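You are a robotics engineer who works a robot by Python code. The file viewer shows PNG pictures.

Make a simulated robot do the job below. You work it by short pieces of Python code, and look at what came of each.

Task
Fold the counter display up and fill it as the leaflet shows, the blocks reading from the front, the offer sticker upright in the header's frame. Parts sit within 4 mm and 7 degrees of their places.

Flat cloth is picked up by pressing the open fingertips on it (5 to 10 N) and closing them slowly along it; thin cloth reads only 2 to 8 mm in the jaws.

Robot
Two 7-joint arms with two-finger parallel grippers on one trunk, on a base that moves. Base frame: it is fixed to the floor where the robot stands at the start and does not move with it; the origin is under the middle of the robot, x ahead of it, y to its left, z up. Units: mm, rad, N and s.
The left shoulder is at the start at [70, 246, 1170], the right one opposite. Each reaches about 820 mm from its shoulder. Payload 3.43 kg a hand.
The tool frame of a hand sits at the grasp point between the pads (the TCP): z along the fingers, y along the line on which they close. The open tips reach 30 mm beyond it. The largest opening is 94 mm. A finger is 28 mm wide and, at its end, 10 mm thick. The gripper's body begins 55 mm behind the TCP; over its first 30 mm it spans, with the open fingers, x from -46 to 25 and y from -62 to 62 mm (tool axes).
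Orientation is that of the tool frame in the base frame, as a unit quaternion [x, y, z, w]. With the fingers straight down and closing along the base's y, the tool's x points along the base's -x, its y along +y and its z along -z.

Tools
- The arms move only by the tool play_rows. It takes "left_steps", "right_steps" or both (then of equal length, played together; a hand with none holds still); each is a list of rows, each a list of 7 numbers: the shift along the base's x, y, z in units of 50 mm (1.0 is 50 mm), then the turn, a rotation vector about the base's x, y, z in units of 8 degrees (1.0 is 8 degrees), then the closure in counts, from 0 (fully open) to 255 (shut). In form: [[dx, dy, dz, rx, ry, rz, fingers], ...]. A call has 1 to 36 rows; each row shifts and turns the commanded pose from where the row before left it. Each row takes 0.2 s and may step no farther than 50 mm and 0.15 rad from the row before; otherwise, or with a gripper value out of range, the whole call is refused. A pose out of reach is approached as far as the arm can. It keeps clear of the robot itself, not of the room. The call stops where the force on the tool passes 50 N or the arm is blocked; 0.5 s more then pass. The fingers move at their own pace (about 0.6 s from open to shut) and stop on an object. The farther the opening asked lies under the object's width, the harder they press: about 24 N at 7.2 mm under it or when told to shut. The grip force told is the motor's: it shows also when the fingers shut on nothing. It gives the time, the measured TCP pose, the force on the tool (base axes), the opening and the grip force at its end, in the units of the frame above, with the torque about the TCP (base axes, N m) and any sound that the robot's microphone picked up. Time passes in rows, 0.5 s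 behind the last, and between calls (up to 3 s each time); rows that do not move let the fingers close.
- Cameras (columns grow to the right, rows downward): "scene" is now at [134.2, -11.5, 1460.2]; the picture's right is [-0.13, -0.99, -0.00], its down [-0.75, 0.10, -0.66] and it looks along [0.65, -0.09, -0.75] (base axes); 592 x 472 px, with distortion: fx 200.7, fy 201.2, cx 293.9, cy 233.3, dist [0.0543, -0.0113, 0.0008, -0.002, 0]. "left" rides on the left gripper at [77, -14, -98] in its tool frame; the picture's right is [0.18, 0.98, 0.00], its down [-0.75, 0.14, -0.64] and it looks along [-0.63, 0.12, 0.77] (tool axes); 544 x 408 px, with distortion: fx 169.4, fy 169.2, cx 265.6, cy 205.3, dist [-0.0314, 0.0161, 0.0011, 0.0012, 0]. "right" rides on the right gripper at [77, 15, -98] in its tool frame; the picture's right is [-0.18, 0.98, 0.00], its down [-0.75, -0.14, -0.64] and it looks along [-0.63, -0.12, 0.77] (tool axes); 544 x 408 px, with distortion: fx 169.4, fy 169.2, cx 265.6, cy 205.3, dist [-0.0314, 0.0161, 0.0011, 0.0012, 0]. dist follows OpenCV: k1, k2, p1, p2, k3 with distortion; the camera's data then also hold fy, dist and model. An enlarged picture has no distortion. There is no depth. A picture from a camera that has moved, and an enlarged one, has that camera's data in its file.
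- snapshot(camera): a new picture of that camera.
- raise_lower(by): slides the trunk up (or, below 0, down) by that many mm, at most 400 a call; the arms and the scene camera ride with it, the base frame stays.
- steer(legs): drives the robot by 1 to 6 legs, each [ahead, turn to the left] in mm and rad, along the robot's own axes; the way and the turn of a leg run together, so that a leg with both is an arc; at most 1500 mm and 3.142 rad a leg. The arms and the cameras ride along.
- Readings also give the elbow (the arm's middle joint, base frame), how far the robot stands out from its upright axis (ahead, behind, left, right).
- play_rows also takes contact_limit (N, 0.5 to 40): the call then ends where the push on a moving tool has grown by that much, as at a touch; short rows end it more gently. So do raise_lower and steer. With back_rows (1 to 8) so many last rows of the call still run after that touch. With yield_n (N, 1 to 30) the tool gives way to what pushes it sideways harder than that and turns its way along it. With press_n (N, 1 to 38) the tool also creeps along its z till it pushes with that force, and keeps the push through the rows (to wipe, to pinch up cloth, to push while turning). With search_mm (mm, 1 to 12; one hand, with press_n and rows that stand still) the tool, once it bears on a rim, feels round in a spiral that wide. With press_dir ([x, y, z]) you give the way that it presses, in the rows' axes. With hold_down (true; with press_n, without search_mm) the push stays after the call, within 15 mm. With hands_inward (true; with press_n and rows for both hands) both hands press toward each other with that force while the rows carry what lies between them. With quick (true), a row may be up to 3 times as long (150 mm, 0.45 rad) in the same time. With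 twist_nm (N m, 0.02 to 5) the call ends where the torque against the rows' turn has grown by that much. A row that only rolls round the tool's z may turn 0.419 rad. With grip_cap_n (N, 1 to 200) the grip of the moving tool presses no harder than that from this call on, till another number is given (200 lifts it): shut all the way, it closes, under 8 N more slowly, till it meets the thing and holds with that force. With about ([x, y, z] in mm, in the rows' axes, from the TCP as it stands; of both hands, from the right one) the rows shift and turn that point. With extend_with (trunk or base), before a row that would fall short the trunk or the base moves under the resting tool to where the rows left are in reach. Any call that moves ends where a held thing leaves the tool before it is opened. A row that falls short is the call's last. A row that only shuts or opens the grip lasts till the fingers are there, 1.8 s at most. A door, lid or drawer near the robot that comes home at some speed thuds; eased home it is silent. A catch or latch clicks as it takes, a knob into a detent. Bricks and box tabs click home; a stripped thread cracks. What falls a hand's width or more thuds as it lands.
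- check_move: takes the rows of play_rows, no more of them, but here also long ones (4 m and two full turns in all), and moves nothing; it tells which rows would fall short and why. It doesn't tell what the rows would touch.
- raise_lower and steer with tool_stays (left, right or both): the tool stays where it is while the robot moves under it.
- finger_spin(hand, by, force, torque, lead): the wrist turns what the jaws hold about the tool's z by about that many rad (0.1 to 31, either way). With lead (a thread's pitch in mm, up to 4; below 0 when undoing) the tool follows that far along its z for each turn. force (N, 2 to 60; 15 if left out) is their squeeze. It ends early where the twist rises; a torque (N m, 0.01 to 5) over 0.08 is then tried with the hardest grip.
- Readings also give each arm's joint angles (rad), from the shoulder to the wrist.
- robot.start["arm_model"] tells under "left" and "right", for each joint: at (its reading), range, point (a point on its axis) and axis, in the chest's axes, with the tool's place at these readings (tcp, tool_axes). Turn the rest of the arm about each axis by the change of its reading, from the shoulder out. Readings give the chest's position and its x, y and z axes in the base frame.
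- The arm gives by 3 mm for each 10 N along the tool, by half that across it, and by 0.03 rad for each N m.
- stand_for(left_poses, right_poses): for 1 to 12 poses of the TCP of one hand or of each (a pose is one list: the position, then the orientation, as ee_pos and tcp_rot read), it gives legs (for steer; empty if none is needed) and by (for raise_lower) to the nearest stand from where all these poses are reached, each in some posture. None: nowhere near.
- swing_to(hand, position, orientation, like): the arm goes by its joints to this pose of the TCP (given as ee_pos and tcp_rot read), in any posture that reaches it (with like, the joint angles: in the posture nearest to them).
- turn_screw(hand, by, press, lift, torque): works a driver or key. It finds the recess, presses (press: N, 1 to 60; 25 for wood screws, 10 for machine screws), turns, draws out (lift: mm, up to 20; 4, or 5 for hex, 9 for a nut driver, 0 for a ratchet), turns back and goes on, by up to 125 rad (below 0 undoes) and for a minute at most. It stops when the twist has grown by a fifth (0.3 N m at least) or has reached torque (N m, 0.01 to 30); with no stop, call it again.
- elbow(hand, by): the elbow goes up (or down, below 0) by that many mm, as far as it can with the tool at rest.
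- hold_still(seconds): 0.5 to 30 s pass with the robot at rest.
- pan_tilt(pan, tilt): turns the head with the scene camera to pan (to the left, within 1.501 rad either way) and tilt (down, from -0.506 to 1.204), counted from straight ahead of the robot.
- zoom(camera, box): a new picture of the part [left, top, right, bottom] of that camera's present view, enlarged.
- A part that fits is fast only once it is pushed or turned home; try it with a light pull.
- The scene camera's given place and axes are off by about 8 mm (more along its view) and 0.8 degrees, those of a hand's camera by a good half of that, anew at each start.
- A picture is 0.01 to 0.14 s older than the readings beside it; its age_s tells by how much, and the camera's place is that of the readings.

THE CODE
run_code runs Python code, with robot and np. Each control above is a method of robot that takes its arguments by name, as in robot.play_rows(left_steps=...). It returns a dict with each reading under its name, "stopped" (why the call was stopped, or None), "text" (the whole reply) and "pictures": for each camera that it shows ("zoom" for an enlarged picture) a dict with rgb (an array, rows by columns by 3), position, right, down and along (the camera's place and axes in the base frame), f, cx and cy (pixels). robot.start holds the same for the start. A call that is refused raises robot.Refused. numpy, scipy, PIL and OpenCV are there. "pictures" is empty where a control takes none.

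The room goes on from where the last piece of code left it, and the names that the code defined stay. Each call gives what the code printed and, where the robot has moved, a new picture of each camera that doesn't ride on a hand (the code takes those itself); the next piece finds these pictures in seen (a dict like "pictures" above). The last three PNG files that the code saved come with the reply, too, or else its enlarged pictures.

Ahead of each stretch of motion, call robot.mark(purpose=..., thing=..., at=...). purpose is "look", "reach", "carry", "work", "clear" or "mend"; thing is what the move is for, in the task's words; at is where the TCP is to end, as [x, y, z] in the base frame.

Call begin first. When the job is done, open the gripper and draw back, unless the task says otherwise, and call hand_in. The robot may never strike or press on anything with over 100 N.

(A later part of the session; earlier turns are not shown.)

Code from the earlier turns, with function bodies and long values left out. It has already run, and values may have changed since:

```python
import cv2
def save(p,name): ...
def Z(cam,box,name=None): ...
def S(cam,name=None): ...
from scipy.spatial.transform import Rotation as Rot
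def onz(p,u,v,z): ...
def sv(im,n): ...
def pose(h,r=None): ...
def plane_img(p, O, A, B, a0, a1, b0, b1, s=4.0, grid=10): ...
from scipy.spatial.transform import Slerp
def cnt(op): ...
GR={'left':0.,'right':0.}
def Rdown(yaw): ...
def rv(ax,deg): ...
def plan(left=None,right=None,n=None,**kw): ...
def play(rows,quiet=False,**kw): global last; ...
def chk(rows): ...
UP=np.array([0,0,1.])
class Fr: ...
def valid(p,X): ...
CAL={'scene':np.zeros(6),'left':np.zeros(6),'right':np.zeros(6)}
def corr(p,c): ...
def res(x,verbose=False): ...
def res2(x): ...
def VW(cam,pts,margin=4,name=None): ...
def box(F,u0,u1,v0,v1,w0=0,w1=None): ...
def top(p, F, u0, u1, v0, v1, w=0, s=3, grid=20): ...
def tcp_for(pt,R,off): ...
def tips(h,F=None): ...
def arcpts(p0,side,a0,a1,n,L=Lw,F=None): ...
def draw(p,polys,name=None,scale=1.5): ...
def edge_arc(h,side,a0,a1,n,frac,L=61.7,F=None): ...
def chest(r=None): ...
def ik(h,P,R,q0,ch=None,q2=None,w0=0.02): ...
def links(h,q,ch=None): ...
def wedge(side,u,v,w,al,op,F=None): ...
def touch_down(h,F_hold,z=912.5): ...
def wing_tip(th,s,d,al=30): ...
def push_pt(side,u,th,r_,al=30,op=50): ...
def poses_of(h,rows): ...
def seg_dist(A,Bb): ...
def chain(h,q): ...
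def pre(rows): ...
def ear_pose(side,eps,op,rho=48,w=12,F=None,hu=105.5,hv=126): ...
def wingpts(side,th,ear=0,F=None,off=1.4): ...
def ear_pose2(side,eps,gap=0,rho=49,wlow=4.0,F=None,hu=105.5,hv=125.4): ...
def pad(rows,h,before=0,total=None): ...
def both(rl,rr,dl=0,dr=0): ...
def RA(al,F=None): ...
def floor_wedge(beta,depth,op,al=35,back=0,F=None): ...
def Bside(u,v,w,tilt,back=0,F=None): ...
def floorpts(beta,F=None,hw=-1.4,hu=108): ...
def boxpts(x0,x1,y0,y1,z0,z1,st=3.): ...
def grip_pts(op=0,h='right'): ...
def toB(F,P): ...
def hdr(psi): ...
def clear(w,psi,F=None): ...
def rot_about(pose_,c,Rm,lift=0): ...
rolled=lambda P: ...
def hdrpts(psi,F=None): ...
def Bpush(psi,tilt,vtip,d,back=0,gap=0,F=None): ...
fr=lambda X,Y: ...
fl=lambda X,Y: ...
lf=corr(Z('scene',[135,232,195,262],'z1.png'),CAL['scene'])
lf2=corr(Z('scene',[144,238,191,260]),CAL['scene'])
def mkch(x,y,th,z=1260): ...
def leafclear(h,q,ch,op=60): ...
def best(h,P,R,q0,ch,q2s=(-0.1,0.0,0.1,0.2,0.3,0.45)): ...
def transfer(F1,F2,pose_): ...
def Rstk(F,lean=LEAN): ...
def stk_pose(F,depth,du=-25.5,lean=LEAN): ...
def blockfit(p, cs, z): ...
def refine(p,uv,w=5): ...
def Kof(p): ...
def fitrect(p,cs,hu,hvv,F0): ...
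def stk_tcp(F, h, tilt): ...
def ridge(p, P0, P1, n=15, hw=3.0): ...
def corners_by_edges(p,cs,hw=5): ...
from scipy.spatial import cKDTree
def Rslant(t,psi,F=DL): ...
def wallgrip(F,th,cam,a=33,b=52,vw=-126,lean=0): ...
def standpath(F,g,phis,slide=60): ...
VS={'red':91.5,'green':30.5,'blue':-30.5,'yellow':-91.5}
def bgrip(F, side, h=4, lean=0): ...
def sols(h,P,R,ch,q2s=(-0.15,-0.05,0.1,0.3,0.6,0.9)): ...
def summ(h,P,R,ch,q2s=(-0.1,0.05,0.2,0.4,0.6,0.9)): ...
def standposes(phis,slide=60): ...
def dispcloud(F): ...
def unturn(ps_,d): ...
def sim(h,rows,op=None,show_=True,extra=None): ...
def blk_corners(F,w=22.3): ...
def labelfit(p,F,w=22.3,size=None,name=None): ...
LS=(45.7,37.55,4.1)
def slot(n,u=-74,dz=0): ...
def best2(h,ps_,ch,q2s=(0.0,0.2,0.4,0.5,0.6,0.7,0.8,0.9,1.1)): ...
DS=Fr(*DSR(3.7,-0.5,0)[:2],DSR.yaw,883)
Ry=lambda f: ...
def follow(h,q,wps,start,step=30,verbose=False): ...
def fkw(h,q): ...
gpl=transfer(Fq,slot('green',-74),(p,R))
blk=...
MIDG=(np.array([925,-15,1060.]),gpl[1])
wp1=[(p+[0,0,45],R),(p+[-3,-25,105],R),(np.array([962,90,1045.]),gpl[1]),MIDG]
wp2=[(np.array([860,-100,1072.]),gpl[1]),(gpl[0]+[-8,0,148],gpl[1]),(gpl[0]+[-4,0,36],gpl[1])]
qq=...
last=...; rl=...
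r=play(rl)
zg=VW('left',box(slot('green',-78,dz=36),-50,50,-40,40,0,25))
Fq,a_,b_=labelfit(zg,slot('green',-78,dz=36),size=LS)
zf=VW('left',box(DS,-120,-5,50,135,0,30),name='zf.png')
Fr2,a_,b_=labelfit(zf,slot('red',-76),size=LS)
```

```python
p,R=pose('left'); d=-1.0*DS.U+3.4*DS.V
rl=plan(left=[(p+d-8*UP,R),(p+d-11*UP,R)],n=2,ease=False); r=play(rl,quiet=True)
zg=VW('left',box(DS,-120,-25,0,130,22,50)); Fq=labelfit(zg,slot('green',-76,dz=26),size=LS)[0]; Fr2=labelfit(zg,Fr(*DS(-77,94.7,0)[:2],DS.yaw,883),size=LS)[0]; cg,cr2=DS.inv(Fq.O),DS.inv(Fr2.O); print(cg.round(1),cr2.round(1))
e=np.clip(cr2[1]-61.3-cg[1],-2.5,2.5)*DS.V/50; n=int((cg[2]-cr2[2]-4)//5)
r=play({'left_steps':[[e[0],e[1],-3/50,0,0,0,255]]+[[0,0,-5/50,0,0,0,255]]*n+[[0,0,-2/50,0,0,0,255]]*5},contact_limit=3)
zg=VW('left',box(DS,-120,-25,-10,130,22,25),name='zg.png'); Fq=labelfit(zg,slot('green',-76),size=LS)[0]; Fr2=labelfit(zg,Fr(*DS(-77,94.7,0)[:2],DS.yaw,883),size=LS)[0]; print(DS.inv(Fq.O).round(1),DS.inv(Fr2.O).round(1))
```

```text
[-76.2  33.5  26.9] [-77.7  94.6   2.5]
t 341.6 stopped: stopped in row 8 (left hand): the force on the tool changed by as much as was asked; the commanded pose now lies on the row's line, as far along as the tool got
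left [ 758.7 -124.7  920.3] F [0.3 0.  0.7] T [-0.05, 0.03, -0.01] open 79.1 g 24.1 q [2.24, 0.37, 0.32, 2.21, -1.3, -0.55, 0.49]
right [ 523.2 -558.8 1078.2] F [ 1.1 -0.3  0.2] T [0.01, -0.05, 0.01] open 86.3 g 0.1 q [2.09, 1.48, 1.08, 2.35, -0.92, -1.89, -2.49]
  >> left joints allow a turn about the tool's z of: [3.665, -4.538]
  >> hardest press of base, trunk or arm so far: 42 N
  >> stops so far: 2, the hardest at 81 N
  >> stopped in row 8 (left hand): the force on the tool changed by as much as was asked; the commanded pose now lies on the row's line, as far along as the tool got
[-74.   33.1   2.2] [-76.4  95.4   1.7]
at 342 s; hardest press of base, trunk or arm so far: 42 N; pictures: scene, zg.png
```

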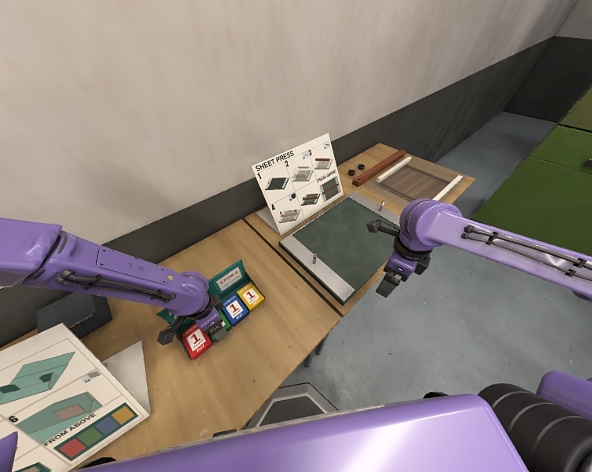

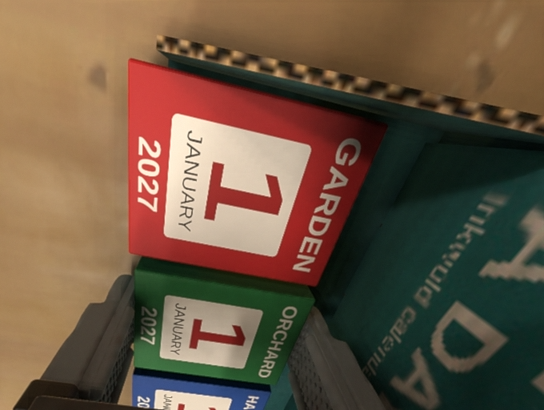

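```python
DS=Fr(*DS(-1.3,2.7,0)[:2],DS.yaw,883); DT=dispcloud(DS)
BT=cKDTree(np.array([DS(u,v0+v,w) for v0 in VS.values() for u in np.linspace(-115,-33,21) for v in np.linspace(-28,28,15) for w in (2,8,16,24)]))
LEANP=8; RP=rv(DS.V,LEANP)*Rdown(DS.yaw)
def pushpose(ufront,vc,w=6.5):
    # leading finger side touches the plane u=ufront at the blocks' top edge (w=23)
    L_=(23-w)/np.cos(np.radians(LEANP)); return tcp_for(DS(ufront,vc,23),RP,[-14,0,30-L_]),RP
p,R=pose('left'); g=cnt(86); g2=cnt(51); A0=pushpose(-124,61); SL=Slerp([0,1],Rot.concatenate([R,RP]))
wp=[(p+[-1.5,0,26],R,g),(p+[-12,0,48],SL(0.05),g),(A0[0]+[8,-10,48],SL(0.8),g2),(A0[0]+[0,0,26],RP,g2),(A0[0],RP,g2)]
rl=plan(left=wp,step=26,rstep=0.14,smooth=1); rl['left_steps']=[[0,0,0,0,0,0,g]]*2+rl['left_steps']
for i,w in enumerate(rl['left_steps']): w[6]=g if i<7 else max(g,rl['left_steps'][i][6])
qe=sim('left',rl); chk(rl)
print([round(BT.query(p_+R_.apply(grip_pts(94*(1-w[6]/255),'left')[0]))[0].min()) for (p_,R_),w in zip(poses_of('left',rl),rl['left_steps'])],[round(94*(1-w[6]/255)) for w in rl['left_steps']])
```

```text
[ 759. -125.  920.] [ 2.24  0.37  0.32  2.2  -1.28 -0.56  0.48] [106.0, 88.0, 9.0, 0.0]
[ 759. -125.  920.] [ 2.24  0.37  0.32  2.2  -1.28 -0.56  0.48] [106.0, 88.0, 9.0, 0.0]
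[ 758. -125.  931.] [ 2.27  0.39  0.32  2.22 -1.24 -0.58  0.46] [109.0, 88.0, 10.0, 0.0]
[ 754. -125.  948.] [ 2.33  0.41  0.33  2.26 -1.19 -0.62  0.45] [115.0, 88.0, 13.0, 0.0]
[ 748. -124.  963.] [ 2.39  0.42  0.34  2.29 -1.12 -0.64  0.5 ] [124.0, 92.0, 19.0, 0.0]
[ 741. -123.  968.] [ 2.41  0.39  0.33  2.31 -1.07 -0.63  0.6 ] [130.0, 100.0, 24.0, 0.0]
[ 736. -122.  969.] [ 2.43  0.36  0.32  2.32 -1.03 -0.61  0.71] [133.0, 110.0, 26.0, 0.0]
[ 731. -120.  969.] [ 2.44  0.34  0.31  2.33 -0.99 -0.58  0.8 ] [136.0, 122.0, 27.0, 0.0]
[ 726. -119.  969.] [ 2.45  0.31  0.3   2.34 -0.94 -0.55  0.89] [138.0, 128.0, 29.0, 0.0]
[ 721. -118.  969.] [ 2.46  0.29  0.29  2.35 -0.9  -0.52  0.98] [140.0, 123.0, 32.0, 0.0]
[ 716. -116.  969.] [ 2.47  0.26  0.28  2.36 -0.85 -0.5   1.07] [141.0, 121.0, 37.0, 0.0]
[ 711. -115.  969.] [ 2.48  0.24  0.27  2.37 -0.8  -0.47  1.15] [142.0, 121.0, 43.0, 0.0]
[ 706. -113.  968.] [ 2.49  0.22  0.26  2.38 -0.75 -0.43  1.23] [142.0, 122.0, 49.0, 0.0]
[ 702. -111.  965.] [ 2.49  0.2   0.25  2.39 -0.7  -0.39  1.3 ] [141.0, 121.0, 47.0, 0.0]
[ 698. -107.  957.] [ 2.47  0.17  0.22  2.39 -0.67 -0.33  1.37] [137.0, 115.0, 40.0, 0.0]
[ 695. -104.  946.] [ 2.43  0.14  0.2   2.39 -0.63 -0.26  1.43] [132.0, 106.0, 36.0, 0.0]
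[ 694. -102.  932.] [ 2.38  0.1   0.19  2.37 -0.65 -0.21  1.42] [130.0, 105.0, 33.0, 0.0]
[ 694. -102.  921.] [ 2.34  0.08  0.18  2.35 -0.66 -0.17  1.42] [128.0, 106.0, 30.0, 0.0]
left min leaf fore/grip, display: [106.  88.   9.] max ik err 0.0
CHECK: every row is in reach
[2, 2, 1, 11, 26, 30, 30, 30, 30, 30, 30, 30, 29, 26, 18, 12, 10, 9] [86, 86, 86, 86, 86, 86, 86, 74, 70, 66, 62, 58, 54, 51, 51, 51, 51, 51]
at 342 s; hardest press of base, trunk or arm so far: 42 N; pictures: scene
```

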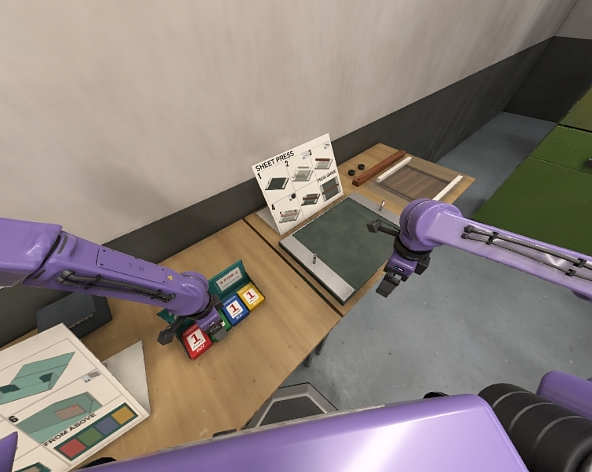

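```python
for LEANP in (8,3):
    RP=rv(DS.V,LEANP)*Rdown(DS.yaw); A0=pushpose(-124,61); SL=Slerp([0,1],Rot.concatenate([R,RP]))
    wp=[(p+[-1.5,0,26],R,g),(p+[-12,0,48],SL(0.05),g),(A0[0]+[8,-10,48],SL(0.8),g2),(A0[0]+[0,0,26],RP,g2),(A0[0],RP,g2)]
    q=np.array(last['left_joint angles']); st=(p,R)
    for tag,w_ in(('A0',wp),('A1',[pushpose(-93,61)]),('B0',[pushpose(-122,61),pushpose(-124,-61)]),('B1',[pushpose(-93,-61)]),('out',[pushpose(-120,-61),(pushpose(-120,-61)[0]+[0,0,140],RP)])):
        q,m=follow('left',q,w_,st,step=15); st=w_[-1][:2]; print(LEANP,tag,q.round(2),'q2min %.2f'%m[:,3].min(),links('left',q)[3].round(0))
```

```text
8 A0 [ 2.34  0.08  0.18  2.35 -0.66 -0.17  1.42] q2min 0.08 [ 727.  -31. 1438.]
8 A1 [ 2.33  0.18  0.15  2.28 -0.66 -0.28  1.38] q2min 0.08 [ 741.   -4. 1432.]
8 B0 [ 2.22 -0.03  0.43  2.02 -0.46 -0.45  1.56] q2min -0.03 [ 726.  -74. 1411.]
8 B1 [ 2.19  0.04  0.4   1.96 -0.46 -0.52  1.51] q2min -0.03 [ 740.  -58. 1404.]
8 out [ 2.58  0.18  0.55  2.13 -0.25 -0.85  1.61] q2min -0.01 [ 690.   12. 1487.]
3 A0 [ 2.38 -0.1   0.18  2.39 -0.73 -0.03  1.53] q2min -0.10 [ 696.  -73. 1444.]
3 A1 [ 2.35  0.02  0.14  2.32 -0.75 -0.13  1.49] q2min -0.10 [ 718.  -44. 1441.]
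3 B0 [ 2.27 -0.14  0.41  2.06 -0.53 -0.37  1.66] q2min -0.14 [ 701.  -96. 1421.]
3 B1 [ 2.24 -0.06  0.38  2.   -0.53 -0.43  1.61] q2min -0.14 [ 719.  -80. 1414.]
3 out [ 2.63  0.12  0.56  2.17 -0.32 -0.78  1.68] q2min -0.11 [ 673.    1. 1497.]
at 342 s; hardest press of base, trunk or arm so far: 42 N; pictures: none, as the robot has not moved
```

```python
LEANP=8; RP=rv(DS.V,LEANP)*Rdown(DS.yaw); A0=pushpose(-124,61)
robot.mark(purpose='reach',thing='red and green blocks (front ends)',at=[float(x) for x in A0[0]])
r=play(rl); tips('left',DS)
pl=corr(S('left','left.png'),CAL['left'])
zf=VW('left',box(DS,-125,-5,-10,130,0,25),name='zf.png')
sv(top(zf,DS,-135,0,-20,140,23,s=5,grid=10),'zf_top.png')
```

```text
t 345.9 stopped: None
left [ 694.3 -102.1  922.4] F [-0.2  0.   0.2] T [0.0, 0.0, 0.02] open 51.3 g 0.1 q [2.34, 0.07, 0.18, 2.35, -0.64, -0.17, 1.41]
right [ 523.3 -559.2 1078.2] F [-0.3  0.   0.6] T [-0.03, 0.02, -0.02] open 86.3 g 0.0 q [2.09, 1.48, 1.08, 2.35, -0.92, -1.89, -2.49]
  >> left joints allow a turn about the tool's z of: [5.236, -3.142]
  >> hardest press of base, trunk or arm so far: 42 N
  >> stops so far: 2, the hardest at 81 N
 finger 1 [[-154.3, 86.9, 11.8], [-126.6, 87.0, 7.9], [-154.3, 96.9, 11.9], [-126.6, 97.0, 7.9]]
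 finger -1 [[-154.2, 35.6, 11.5], [-126.5, 35.7, 7.6], [-154.2, 25.6, 11.5], [-126.4, 25.7, 7.5]]
at 346 s; hardest press of base, trunk or arm so far: 42 N; pictures: scene, left.png, zf.png, zf_top.png
```

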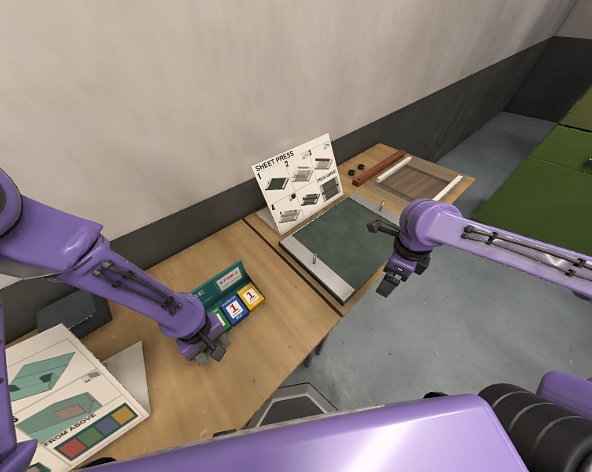

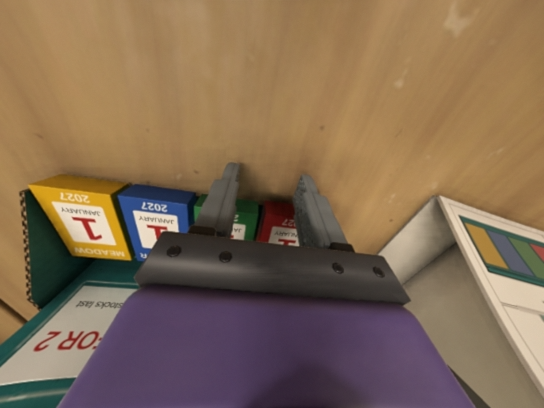

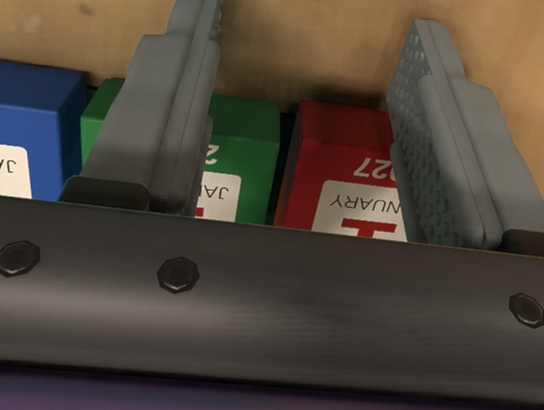

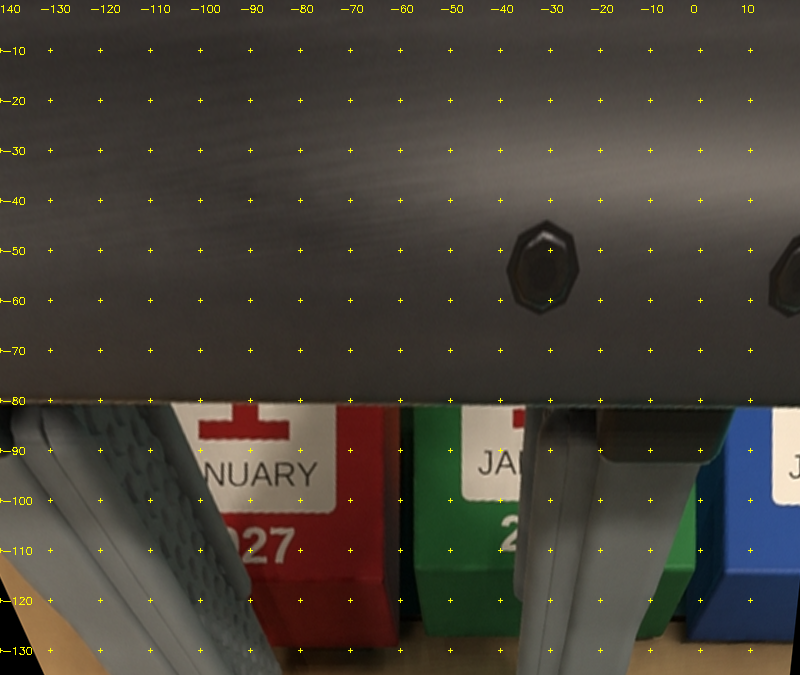

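```python
zw=VW('left',box(DS,-125,-20,-130,0,0,30),name='zw0.png'); sv(top(zw,DS,-135,-20,-140,0,23,s=6,grid=10),'zw_top0.png')
p,R=pose('left'); robot.mark(purpose='work',thing='red and green blocks (push home)',at=[float(x) for x in p+30.5*DS.U])
d=DS.U/50; r=play({'left_steps':[[*(d*s).tolist(),0,0,0,GR['left']] for s in (5,5,5,5,5,3.5,2)]},contact_limit=8); tips('left',DS)
zw=VW('left',box(DS,-125,-20,-130,130,0,30)); sv(top(zw,DS,-135,-20,-140,140,23,s=4,grid=10),'zw_top.png')
```

```text
t 347.9 stopped: None
left [724.3 -99.7 922.5] F [-0.3 -0.5  1. ] T [0.01, 0.0, -0.03] open 51.3 g 0.0 q [2.33, 0.18, 0.16, 2.28, -0.68, -0.29, 1.41]
right [ 523.1 -558.8 1078.3] F [-0.5 -0.5  0.2] T [-0.02, 0.02, 0.0] open 86.3 g 0.2 q [2.09, 1.48, 1.08, 2.35, -0.92, -1.89, -2.49]
  >> left joints allow a turn about the tool's z of: [5.061, -3.142]
  >> hardest press of base, trunk or arm so far: 42 N
  >> stops so far: 2, the hardest at 81 N
 finger 1 [[-124.1, 86.3, 11.9], [-96.4, 86.4, 8.0], [-124.2, 96.3, 12.0], [-96.4, 96.4, 8.1]]
 finger -1 [[-124.0, 35.0, 11.6], [-96.3, 35.1, 7.7], [-124.0, 25.0, 11.5], [-96.3, 25.1, 7.6]]
at 348 s; hardest press of base, trunk or arm so far: 42 N; pictures: scene, zw0.png, zw_top0.png, zw_top.png
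```

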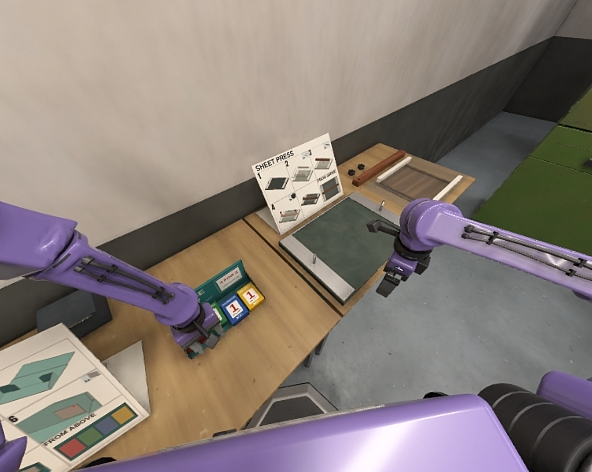

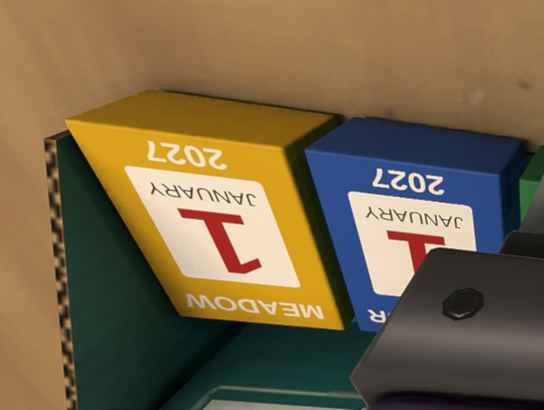

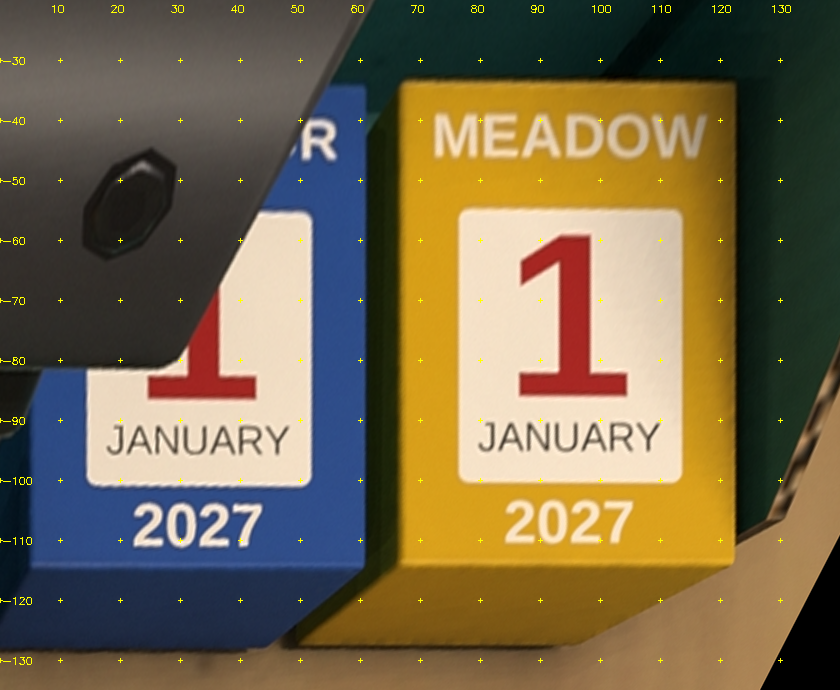

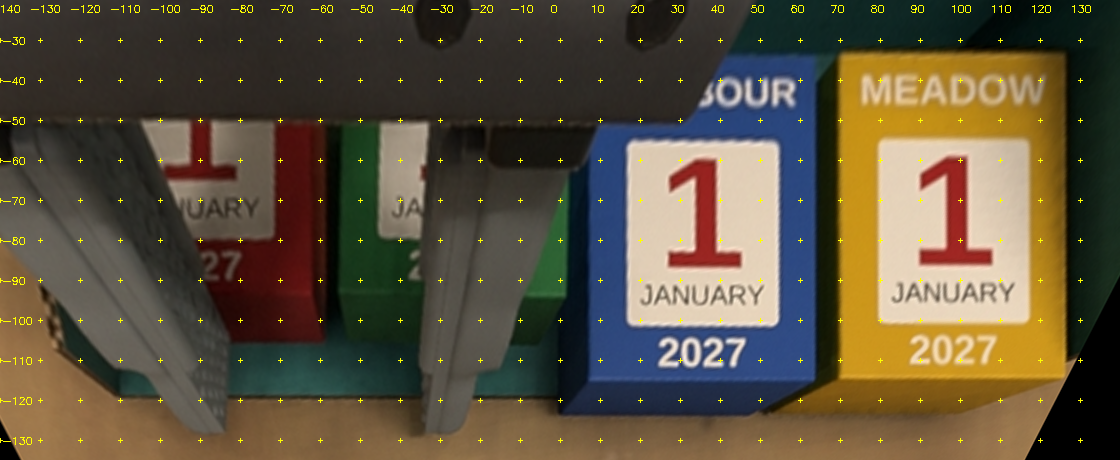

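```python
zw=VW('left',box(DS,-112,-85,-10,85,0,23),name='zw.png'); print(DS.inv(zw['position']))
sv(top(zw,DS,-115,-80,-10,90,0.7,s=10,grid=5),'zw_top.png')
zs=VW('scene',box(DS,-120,10,-135,135,0,125),name='zs.png')
```

```text
[-171.34   41.59  151.09]
at 348 s; hardest press of base, trunk or arm so far: 42 N; pictures: zw.png, zw_top.png, zs.png
```

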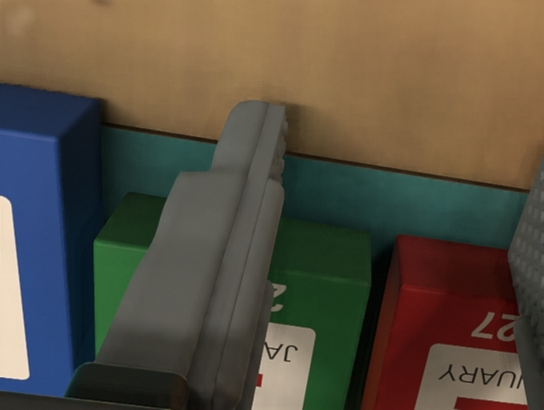

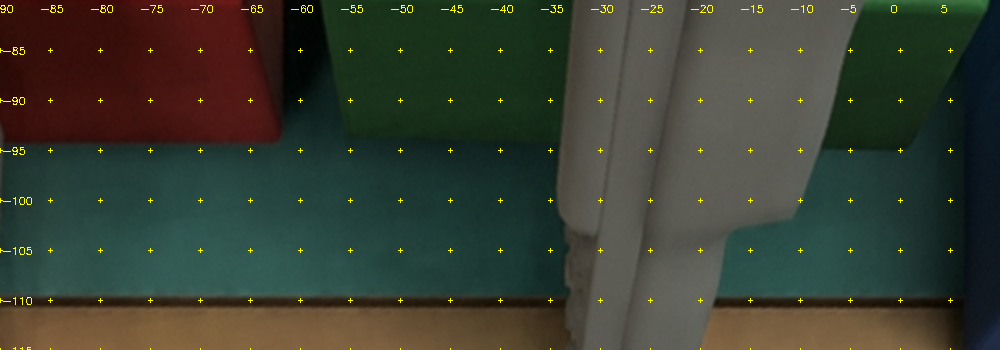

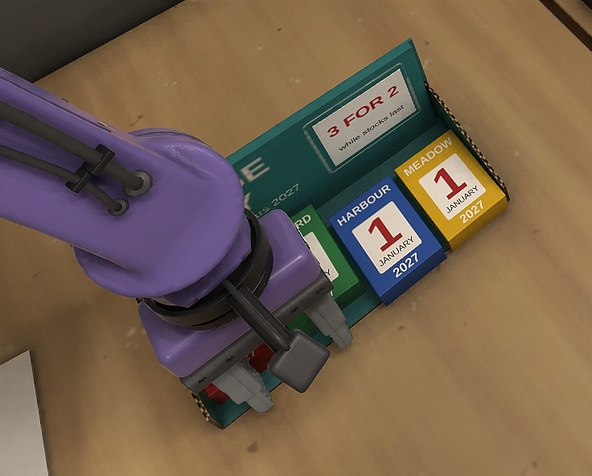

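```python
p,R=pose('left'); c=DS.inv(p); dv=-64.5-c[1]
rl=plan(left=[(p-29*DS.U,R),(p-34*DS.U+0.5*dv*DS.V,R),(p-31*DS.U+dv*DS.V,R)],step=22,smooth=0)
BT2=cKDTree(np.array([DS(u,v0-4+v,w) for v0 in (-30.5,-91.5) for u in np.linspace(-115,-33,21) for v in np.linspace(-28,28,15) for w in (2,8,16,23)]))
print([round(BT2.query(p_+R_.apply(grip_pts(51,'left')[0]))[0].min()) for (p_,R_) in poses_of('left',rl)]); sim('left',rl,show_=False)
robot.mark(purpose='reach',thing='blue and yellow blocks (front ends)',at=[float(x) for x in p-31*DS.U+dv*DS.V])
r=play(rl); tips('left',DS)
zw=VW('left',box(DS,-125,-60,-140,130,0,30)); sv(top(zw,DS,-135,-40,-140,140,23,s=4,grid=10),'zw_top.png')
zw=VW('left',box(DS,-125,-80,-135,-5,0,30)); sv(top(zw,DS,-135,-70,-135,5,23,s=7,grid=5),'zw_top2.png')
```

```text
[28, 28, 20, 11, 12, 13, 12, 11, 10, 10]
left min leaf fore/grip, display: [114. 107.  24.] max ik err 0.0
t 350.4 stopped: None
left [ 708.1 -226.9  921.4] F [ 0.  -0.8 -0.3] T [0.01, -0.02, 0.01] open 51.3 g 0.0 q [2.21, -0.03, 0.44, 2.01, -0.48, -0.47, 1.59]
right [ 523.3 -559.1 1078.2] F [0.6 0.8 0.5] T [-0.01, -0.03, -0.01] open 86.3 g 0.0 q [2.09, 1.48, 1.08, 2.35, -0.92, -1.89, -2.49]
  >> left joints allow a turn about the tool's z of: [5.411, -1.92]
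  >> hardest press of base, trunk or arm so far: 42 N
  >> stops so far: 2, the hardest at 81 N
 finger 1 [[-153.4, -38.6, 10.8], [-125.7, -38.5, 6.9], [-153.5, -28.6, 10.9], [-125.7, -28.5, 7.0]]
 finger -1 [[-153.3, -89.9, 10.5], [-125.6, -89.8, 6.6], [-153.3, -99.9, 10.4], [-125.6, -99.8, 6.5]]
at 350 s; hardest press of base, trunk or arm so far: 42 N; pictures: scene, zw_top.png, zw_top2.png
```

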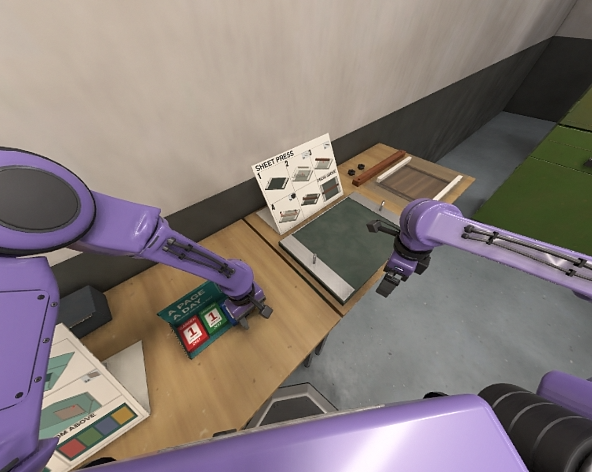

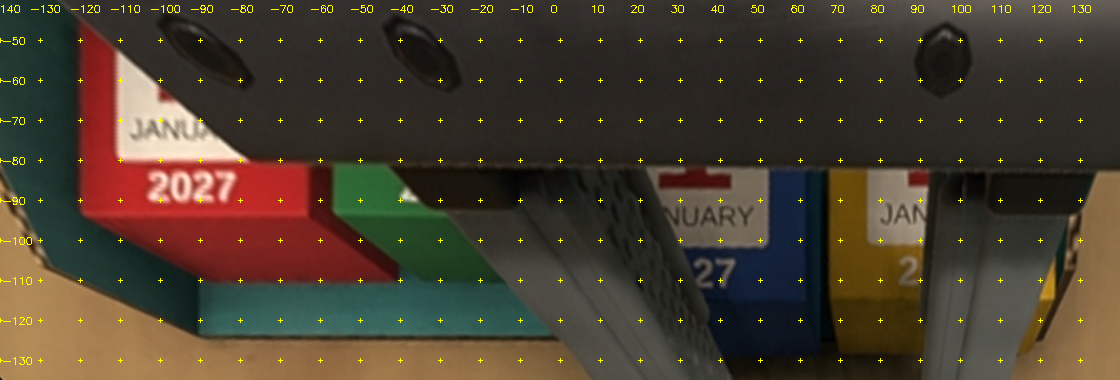

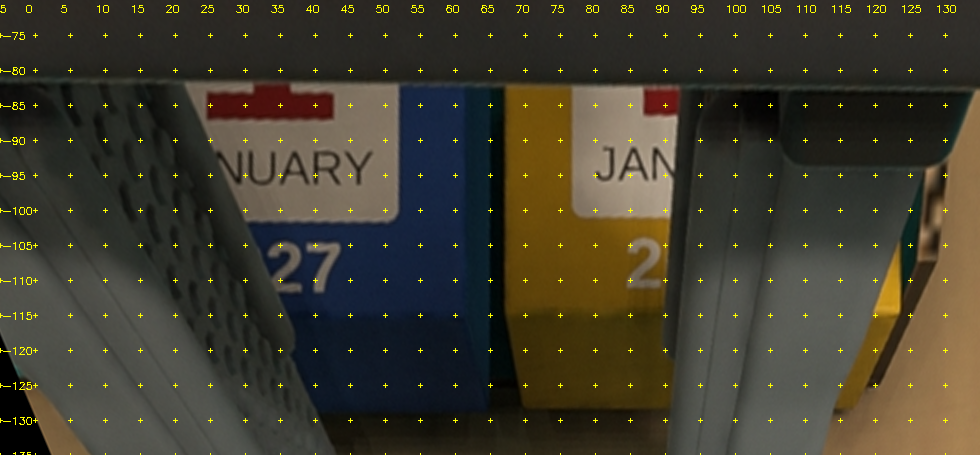

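```python
p,R=pose('left'); robot.mark(purpose='work',thing='blue and yellow blocks (push home)',at=[float(x) for x in p+29*DS.U])
d=DS.U/50; r=play({'left_steps':[[*(d*s).tolist(),0,0,0,GR['left']] for s in (5,5,5,5,4,3,2)]},contact_limit=8); tips('left',DS)
zw=VW('left',box(DS,-125,-60,-140,130,0,30)); sv(top(zw,DS,-125,-70,-140,140,0.7,s=4,grid=10),'zw_top.png')
zw=VW('left',box(DS,-112,-85,-130,-5,0,23)); sv(top(zw,DS,-115,-80,-130,-5,0.7,s=8,grid=5),'zw_top2.png')
```

```text
t 352.4 stopped: None
left [ 737.1 -223.8  922.7] F [-1.  -0.6  0.6] T [0.02, -0.02, -0.01] open 51.3 g 0.0 q [2.19, 0.04, 0.41, 1.95, -0.47, -0.53, 1.54]
right [ 523.  -558.9 1078.3] F [-0.5 -0.1 -0.4] T [-0.02, 0.01, 0.01] open 86.3 g 0.0 q [2.09, 1.48, 1.08, 2.35, -0.92, -1.89, -2.49]
  >> left joints allow a turn about the tool's z of: [5.236, -2.269]
  >> hardest press of base, trunk or arm so far: 42 N
  >> stops so far: 2, the hardest at 81 N
 finger 1 [[-124.2, -38.5, 12.1], [-96.4, -38.5, 8.2], [-124.2, -28.5, 12.1], [-96.4, -28.5, 8.2]]
 finger -1 [[-124.3, -89.8, 11.8], [-96.5, -89.8, 7.9], [-124.3, -99.8, 11.8], [-96.6, -99.8, 7.9]]
at 352 s; hardest press of base, trunk or arm so far: 42 N; pictures: scene, zw_top.png, zw_top2.png
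```

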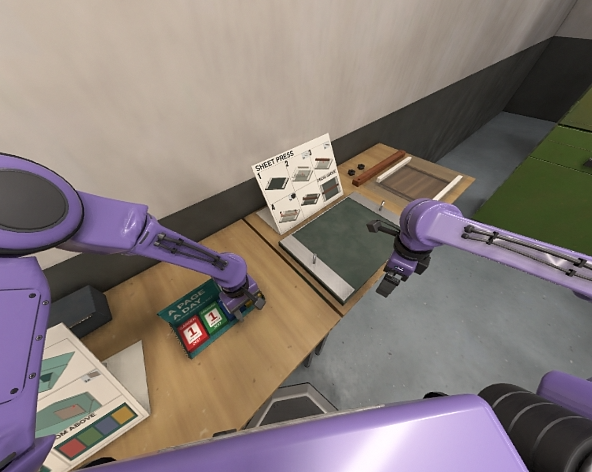

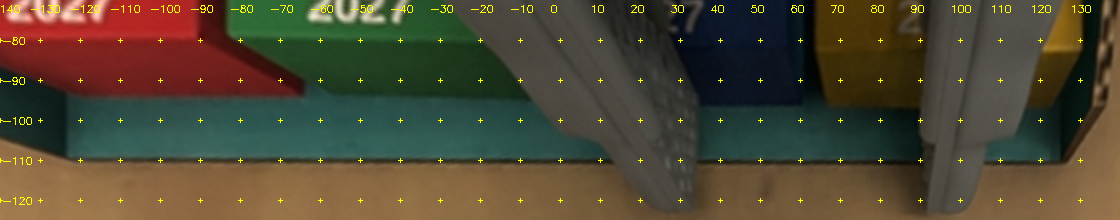

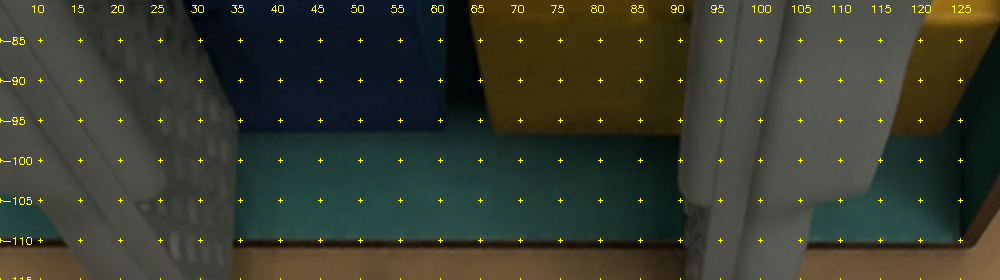

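```python
p,R=pose('left'); fin=np.array([728.,-170,1085])
rl=plan(left=[(p-14*DS.U+6*UP,R,GR['left']),(p-22*DS.U+60*UP,R,GR['left']),(fin,rv(DS.V,6)*Rdown(DS.yaw),0)],step=26,smooth=1); qe=sim('left',rl,show_=False); pre(rl)
robot.mark(purpose='clear',thing='counter display',at=[float(x) for x in fin])
r=play(rl)
zs=VW('scene',box(DS,-120,10,-135,135,0,125),name='zs.png')
zl=VW('left',box(DS,-115,0,-135,135,0,60),name='zl.png')
sv(top(zl,DS,-125,10,-140,140,23,s=4,grid=10),'zl_top.png')
```

```text
left min leaf fore/grip, display: [193. 174.  22.] max ik err 0.0
left qend [ 2.73  0.32  0.44  2.26 -0.3  -0.89  1.57] q2min 0.03 err 0.0 elbow [ 674.   65. 1504.]
min arm-arm axis distance 327 rows 10
CHECK: every row is in reach
t 355.0 stopped: None
left [ 726.3 -170.  1084. ] F [ 0.8 -0.3  1.1] T [-0.02, 0.0, 0.02] open 93.7 g 0.0 q [2.74, 0.32, 0.44, 2.27, -0.3, -0.88, 1.57]
right [ 523.3 -558.8 1078.3] F [-0.8  0.3  0. ] T [-0.01, 0.0, 0.0] open 86.3 g 0.2 q [2.09, 1.48, 1.08, 2.35, -0.92, -1.89, -2.49]
  >> left joints allow a turn about the tool's z of: [6.109, -2.269]
  >> hardest press of base, trunk or arm so far: 42 N
  >> stops so far: 2, the hardest at 81 N
at 355 s; hardest press of base, trunk or arm so far: 42 N; pictures: scene, zs.png, zl.png, zl_top.png
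```

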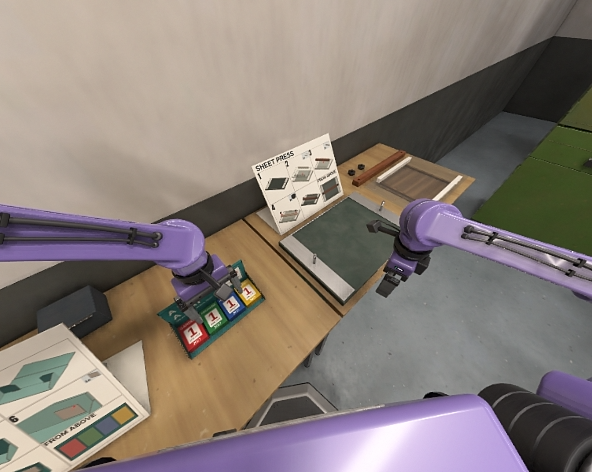

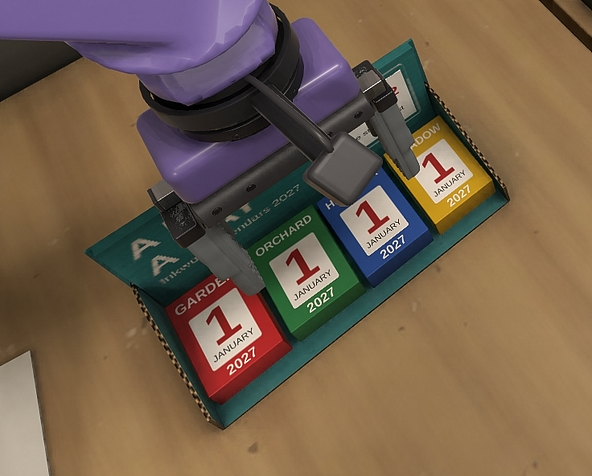

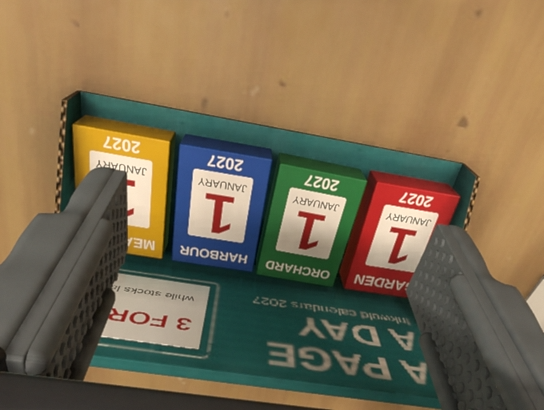

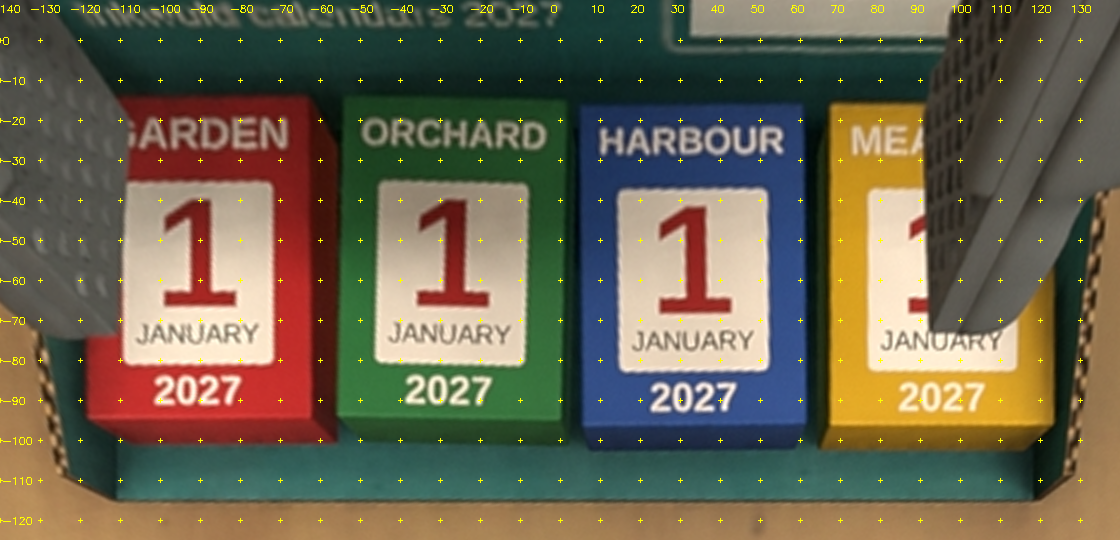

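```python
zA=VW('left',box(DS,-115,-10,-5,135,0,25)); zB=VW('left',box(DS,-115,-10,-135,5,0,25))
a=DS.inv(onz(zl,463,163,883.7)); b=DS.inv(onz(zl,80,92,883.7)); print('floor front corners',a.round(1),b.round(1),np.linalg.norm(a-b).round(1))
for n,z_ in(('red',zA),('green',zA),('blue',zB),('yellow',zB)):
    c,Lh,Wh,yaw=labelfit(z_,Fr(*DS(-55,VS[n]-2,0)[:2],DS.yaw,883),w=23); print(n,np.round([c[0]+4.1-55-(a[0]+b[0])/2,c[1]+VS[n]-2-(a[1]+b[1])/2],1),round(Lh,1),round(Wh,1),round(yaw,1))
zlf=corr(Z('scene',[50,385,140,472],'zlf.png'),CAL['scene'])
save(lf2,'lf2.png'); save(lf,'lf.png')
```

```text
floor front corners [-110.1  122.2    0.7] [-109.2 -125.4    0.7] 247.6
red [55.4 92.2] 45.7 37.7 0.3
green [55.4 28.8] 45.7 37.8 -1.3
blue [ 53.7 -31.7] 45.8 37.6 0.4
yellow [ 53.8 -93.9] 45.9 37.6 -0.0
at 355 s; hardest press of base, trunk or arm so far: 42 N; pictures: zlf.png, lf2.png, lf.png
```

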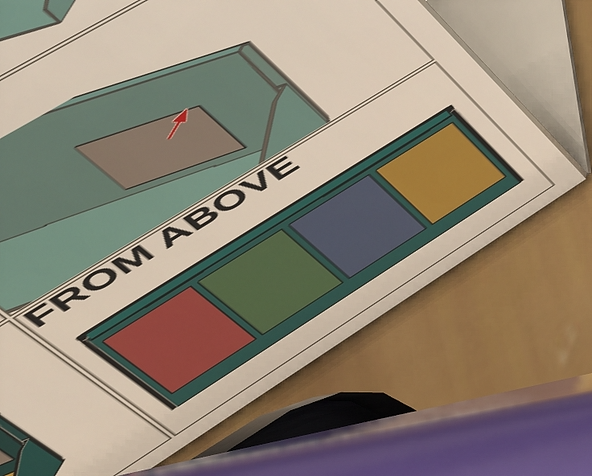

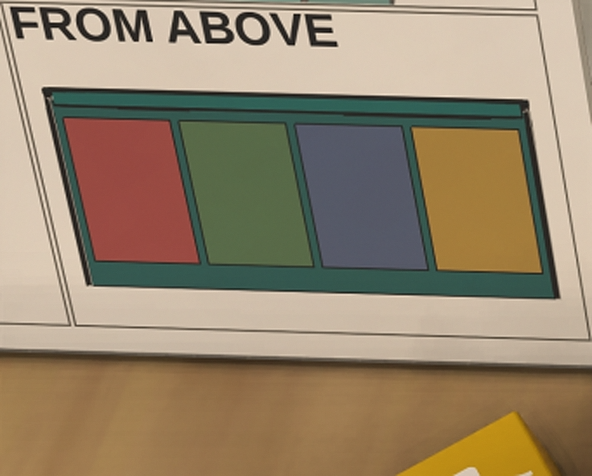

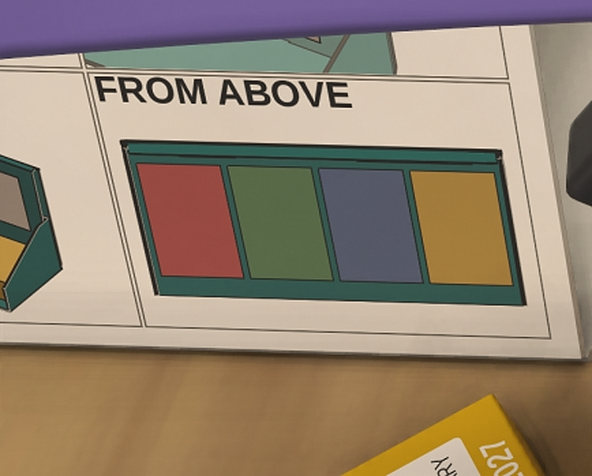

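```python
H=cv2.getPerspectiveTransform(np.float32([(104,341),(450,125),(505,175),(175,393)]),np.float32([(-119.5,40),(119.5,40),(119.5,-40),(-119.5,-40)]))
print(cv2.perspectiveTransform(np.float32([[(173,408),(522,180),(191,287),(255,340),(199,283),(263,335)]]),H).round(1))
zh=VW('left',box(DS,-10,-7,-125,0,25,122)); sv(plane_img(zh,DS(-9.3,0,0),-DS.V,UP,0,135,20,130,s=6,grid=10),'hdr.png')
for nm,pts in(('left wall',[(463,163,883.7),(478,176,912)]),('right wall',[(80,92,883.7),(64,99,912)])): print(nm,[DS.inv(onz(zl,*c)).round(1).tolist() for c in pts])
zs2=VW('scene',box(DS,-120,10,-135,135,0,125),name='zs.png')
ps=corr(S('scene'),CAL['scene']); print('leaflet corner',onz(corr(Z('scene',[120,380,180,440],'lc.png'),CAL['scene']),300,290,880.2))
```

```text
[[[-127.   -51.3]
  [ 125.   -55.5]
  [ -65.5   39.7]
  [ -67.1  -39.9]
  [ -60.8   38.9]
  [ -61.8  -40.1]]]
left wall [[-110.1, 122.2, 0.7], [-110.7, 120.9, 29.0]]
right wall [[-109.2, -125.4, 0.7], [-110.6, -125.2, 29.0]]
leaflet corner [656.65  75.9  880.2 ]
at 355 s; hardest press of base, trunk or arm so far: 42 N; pictures: hdr.png, zs.png, lc.png
```

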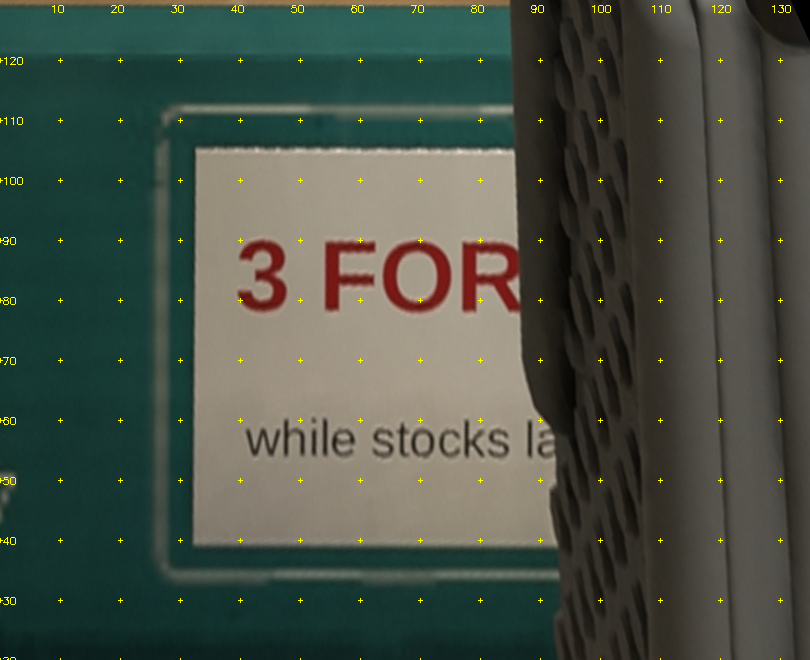

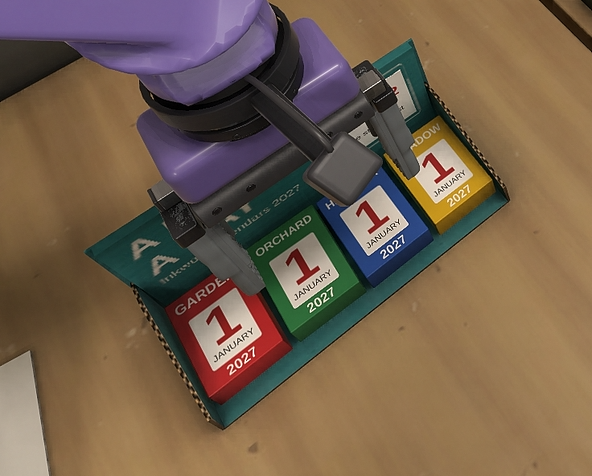

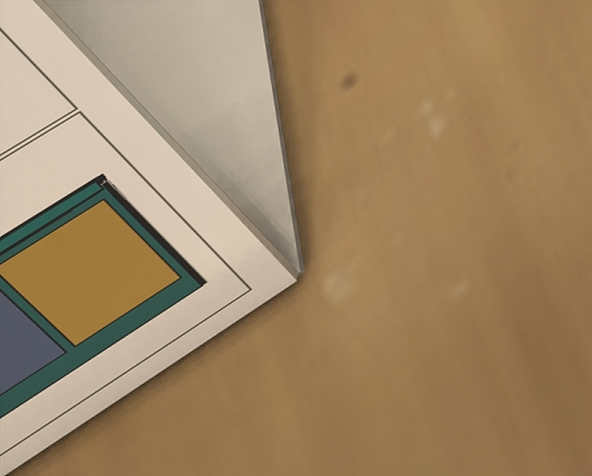

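```python
pp=corr(robot.start['pictures']['scene'],CAL['scene'])
F0=Fr(680,80,0,880.2)
a=top(pp,F0,-80,80,-80,80,0,s=3,grid=20); b=top(ps,F0,-80,80,-80,80,0,s=3,grid=20)
sv(np.hstack([a,b]),'cmp.png')
```

```text
at 355 s; hardest press of base, trunk or arm so far: 42 N; pictures: cmp.png
```

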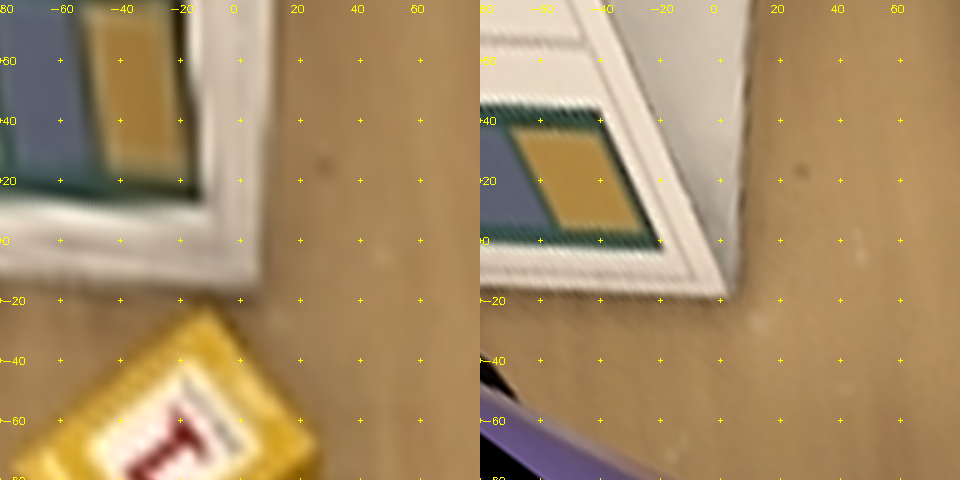

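Request:
hand_in()

```text
Handed in.
```

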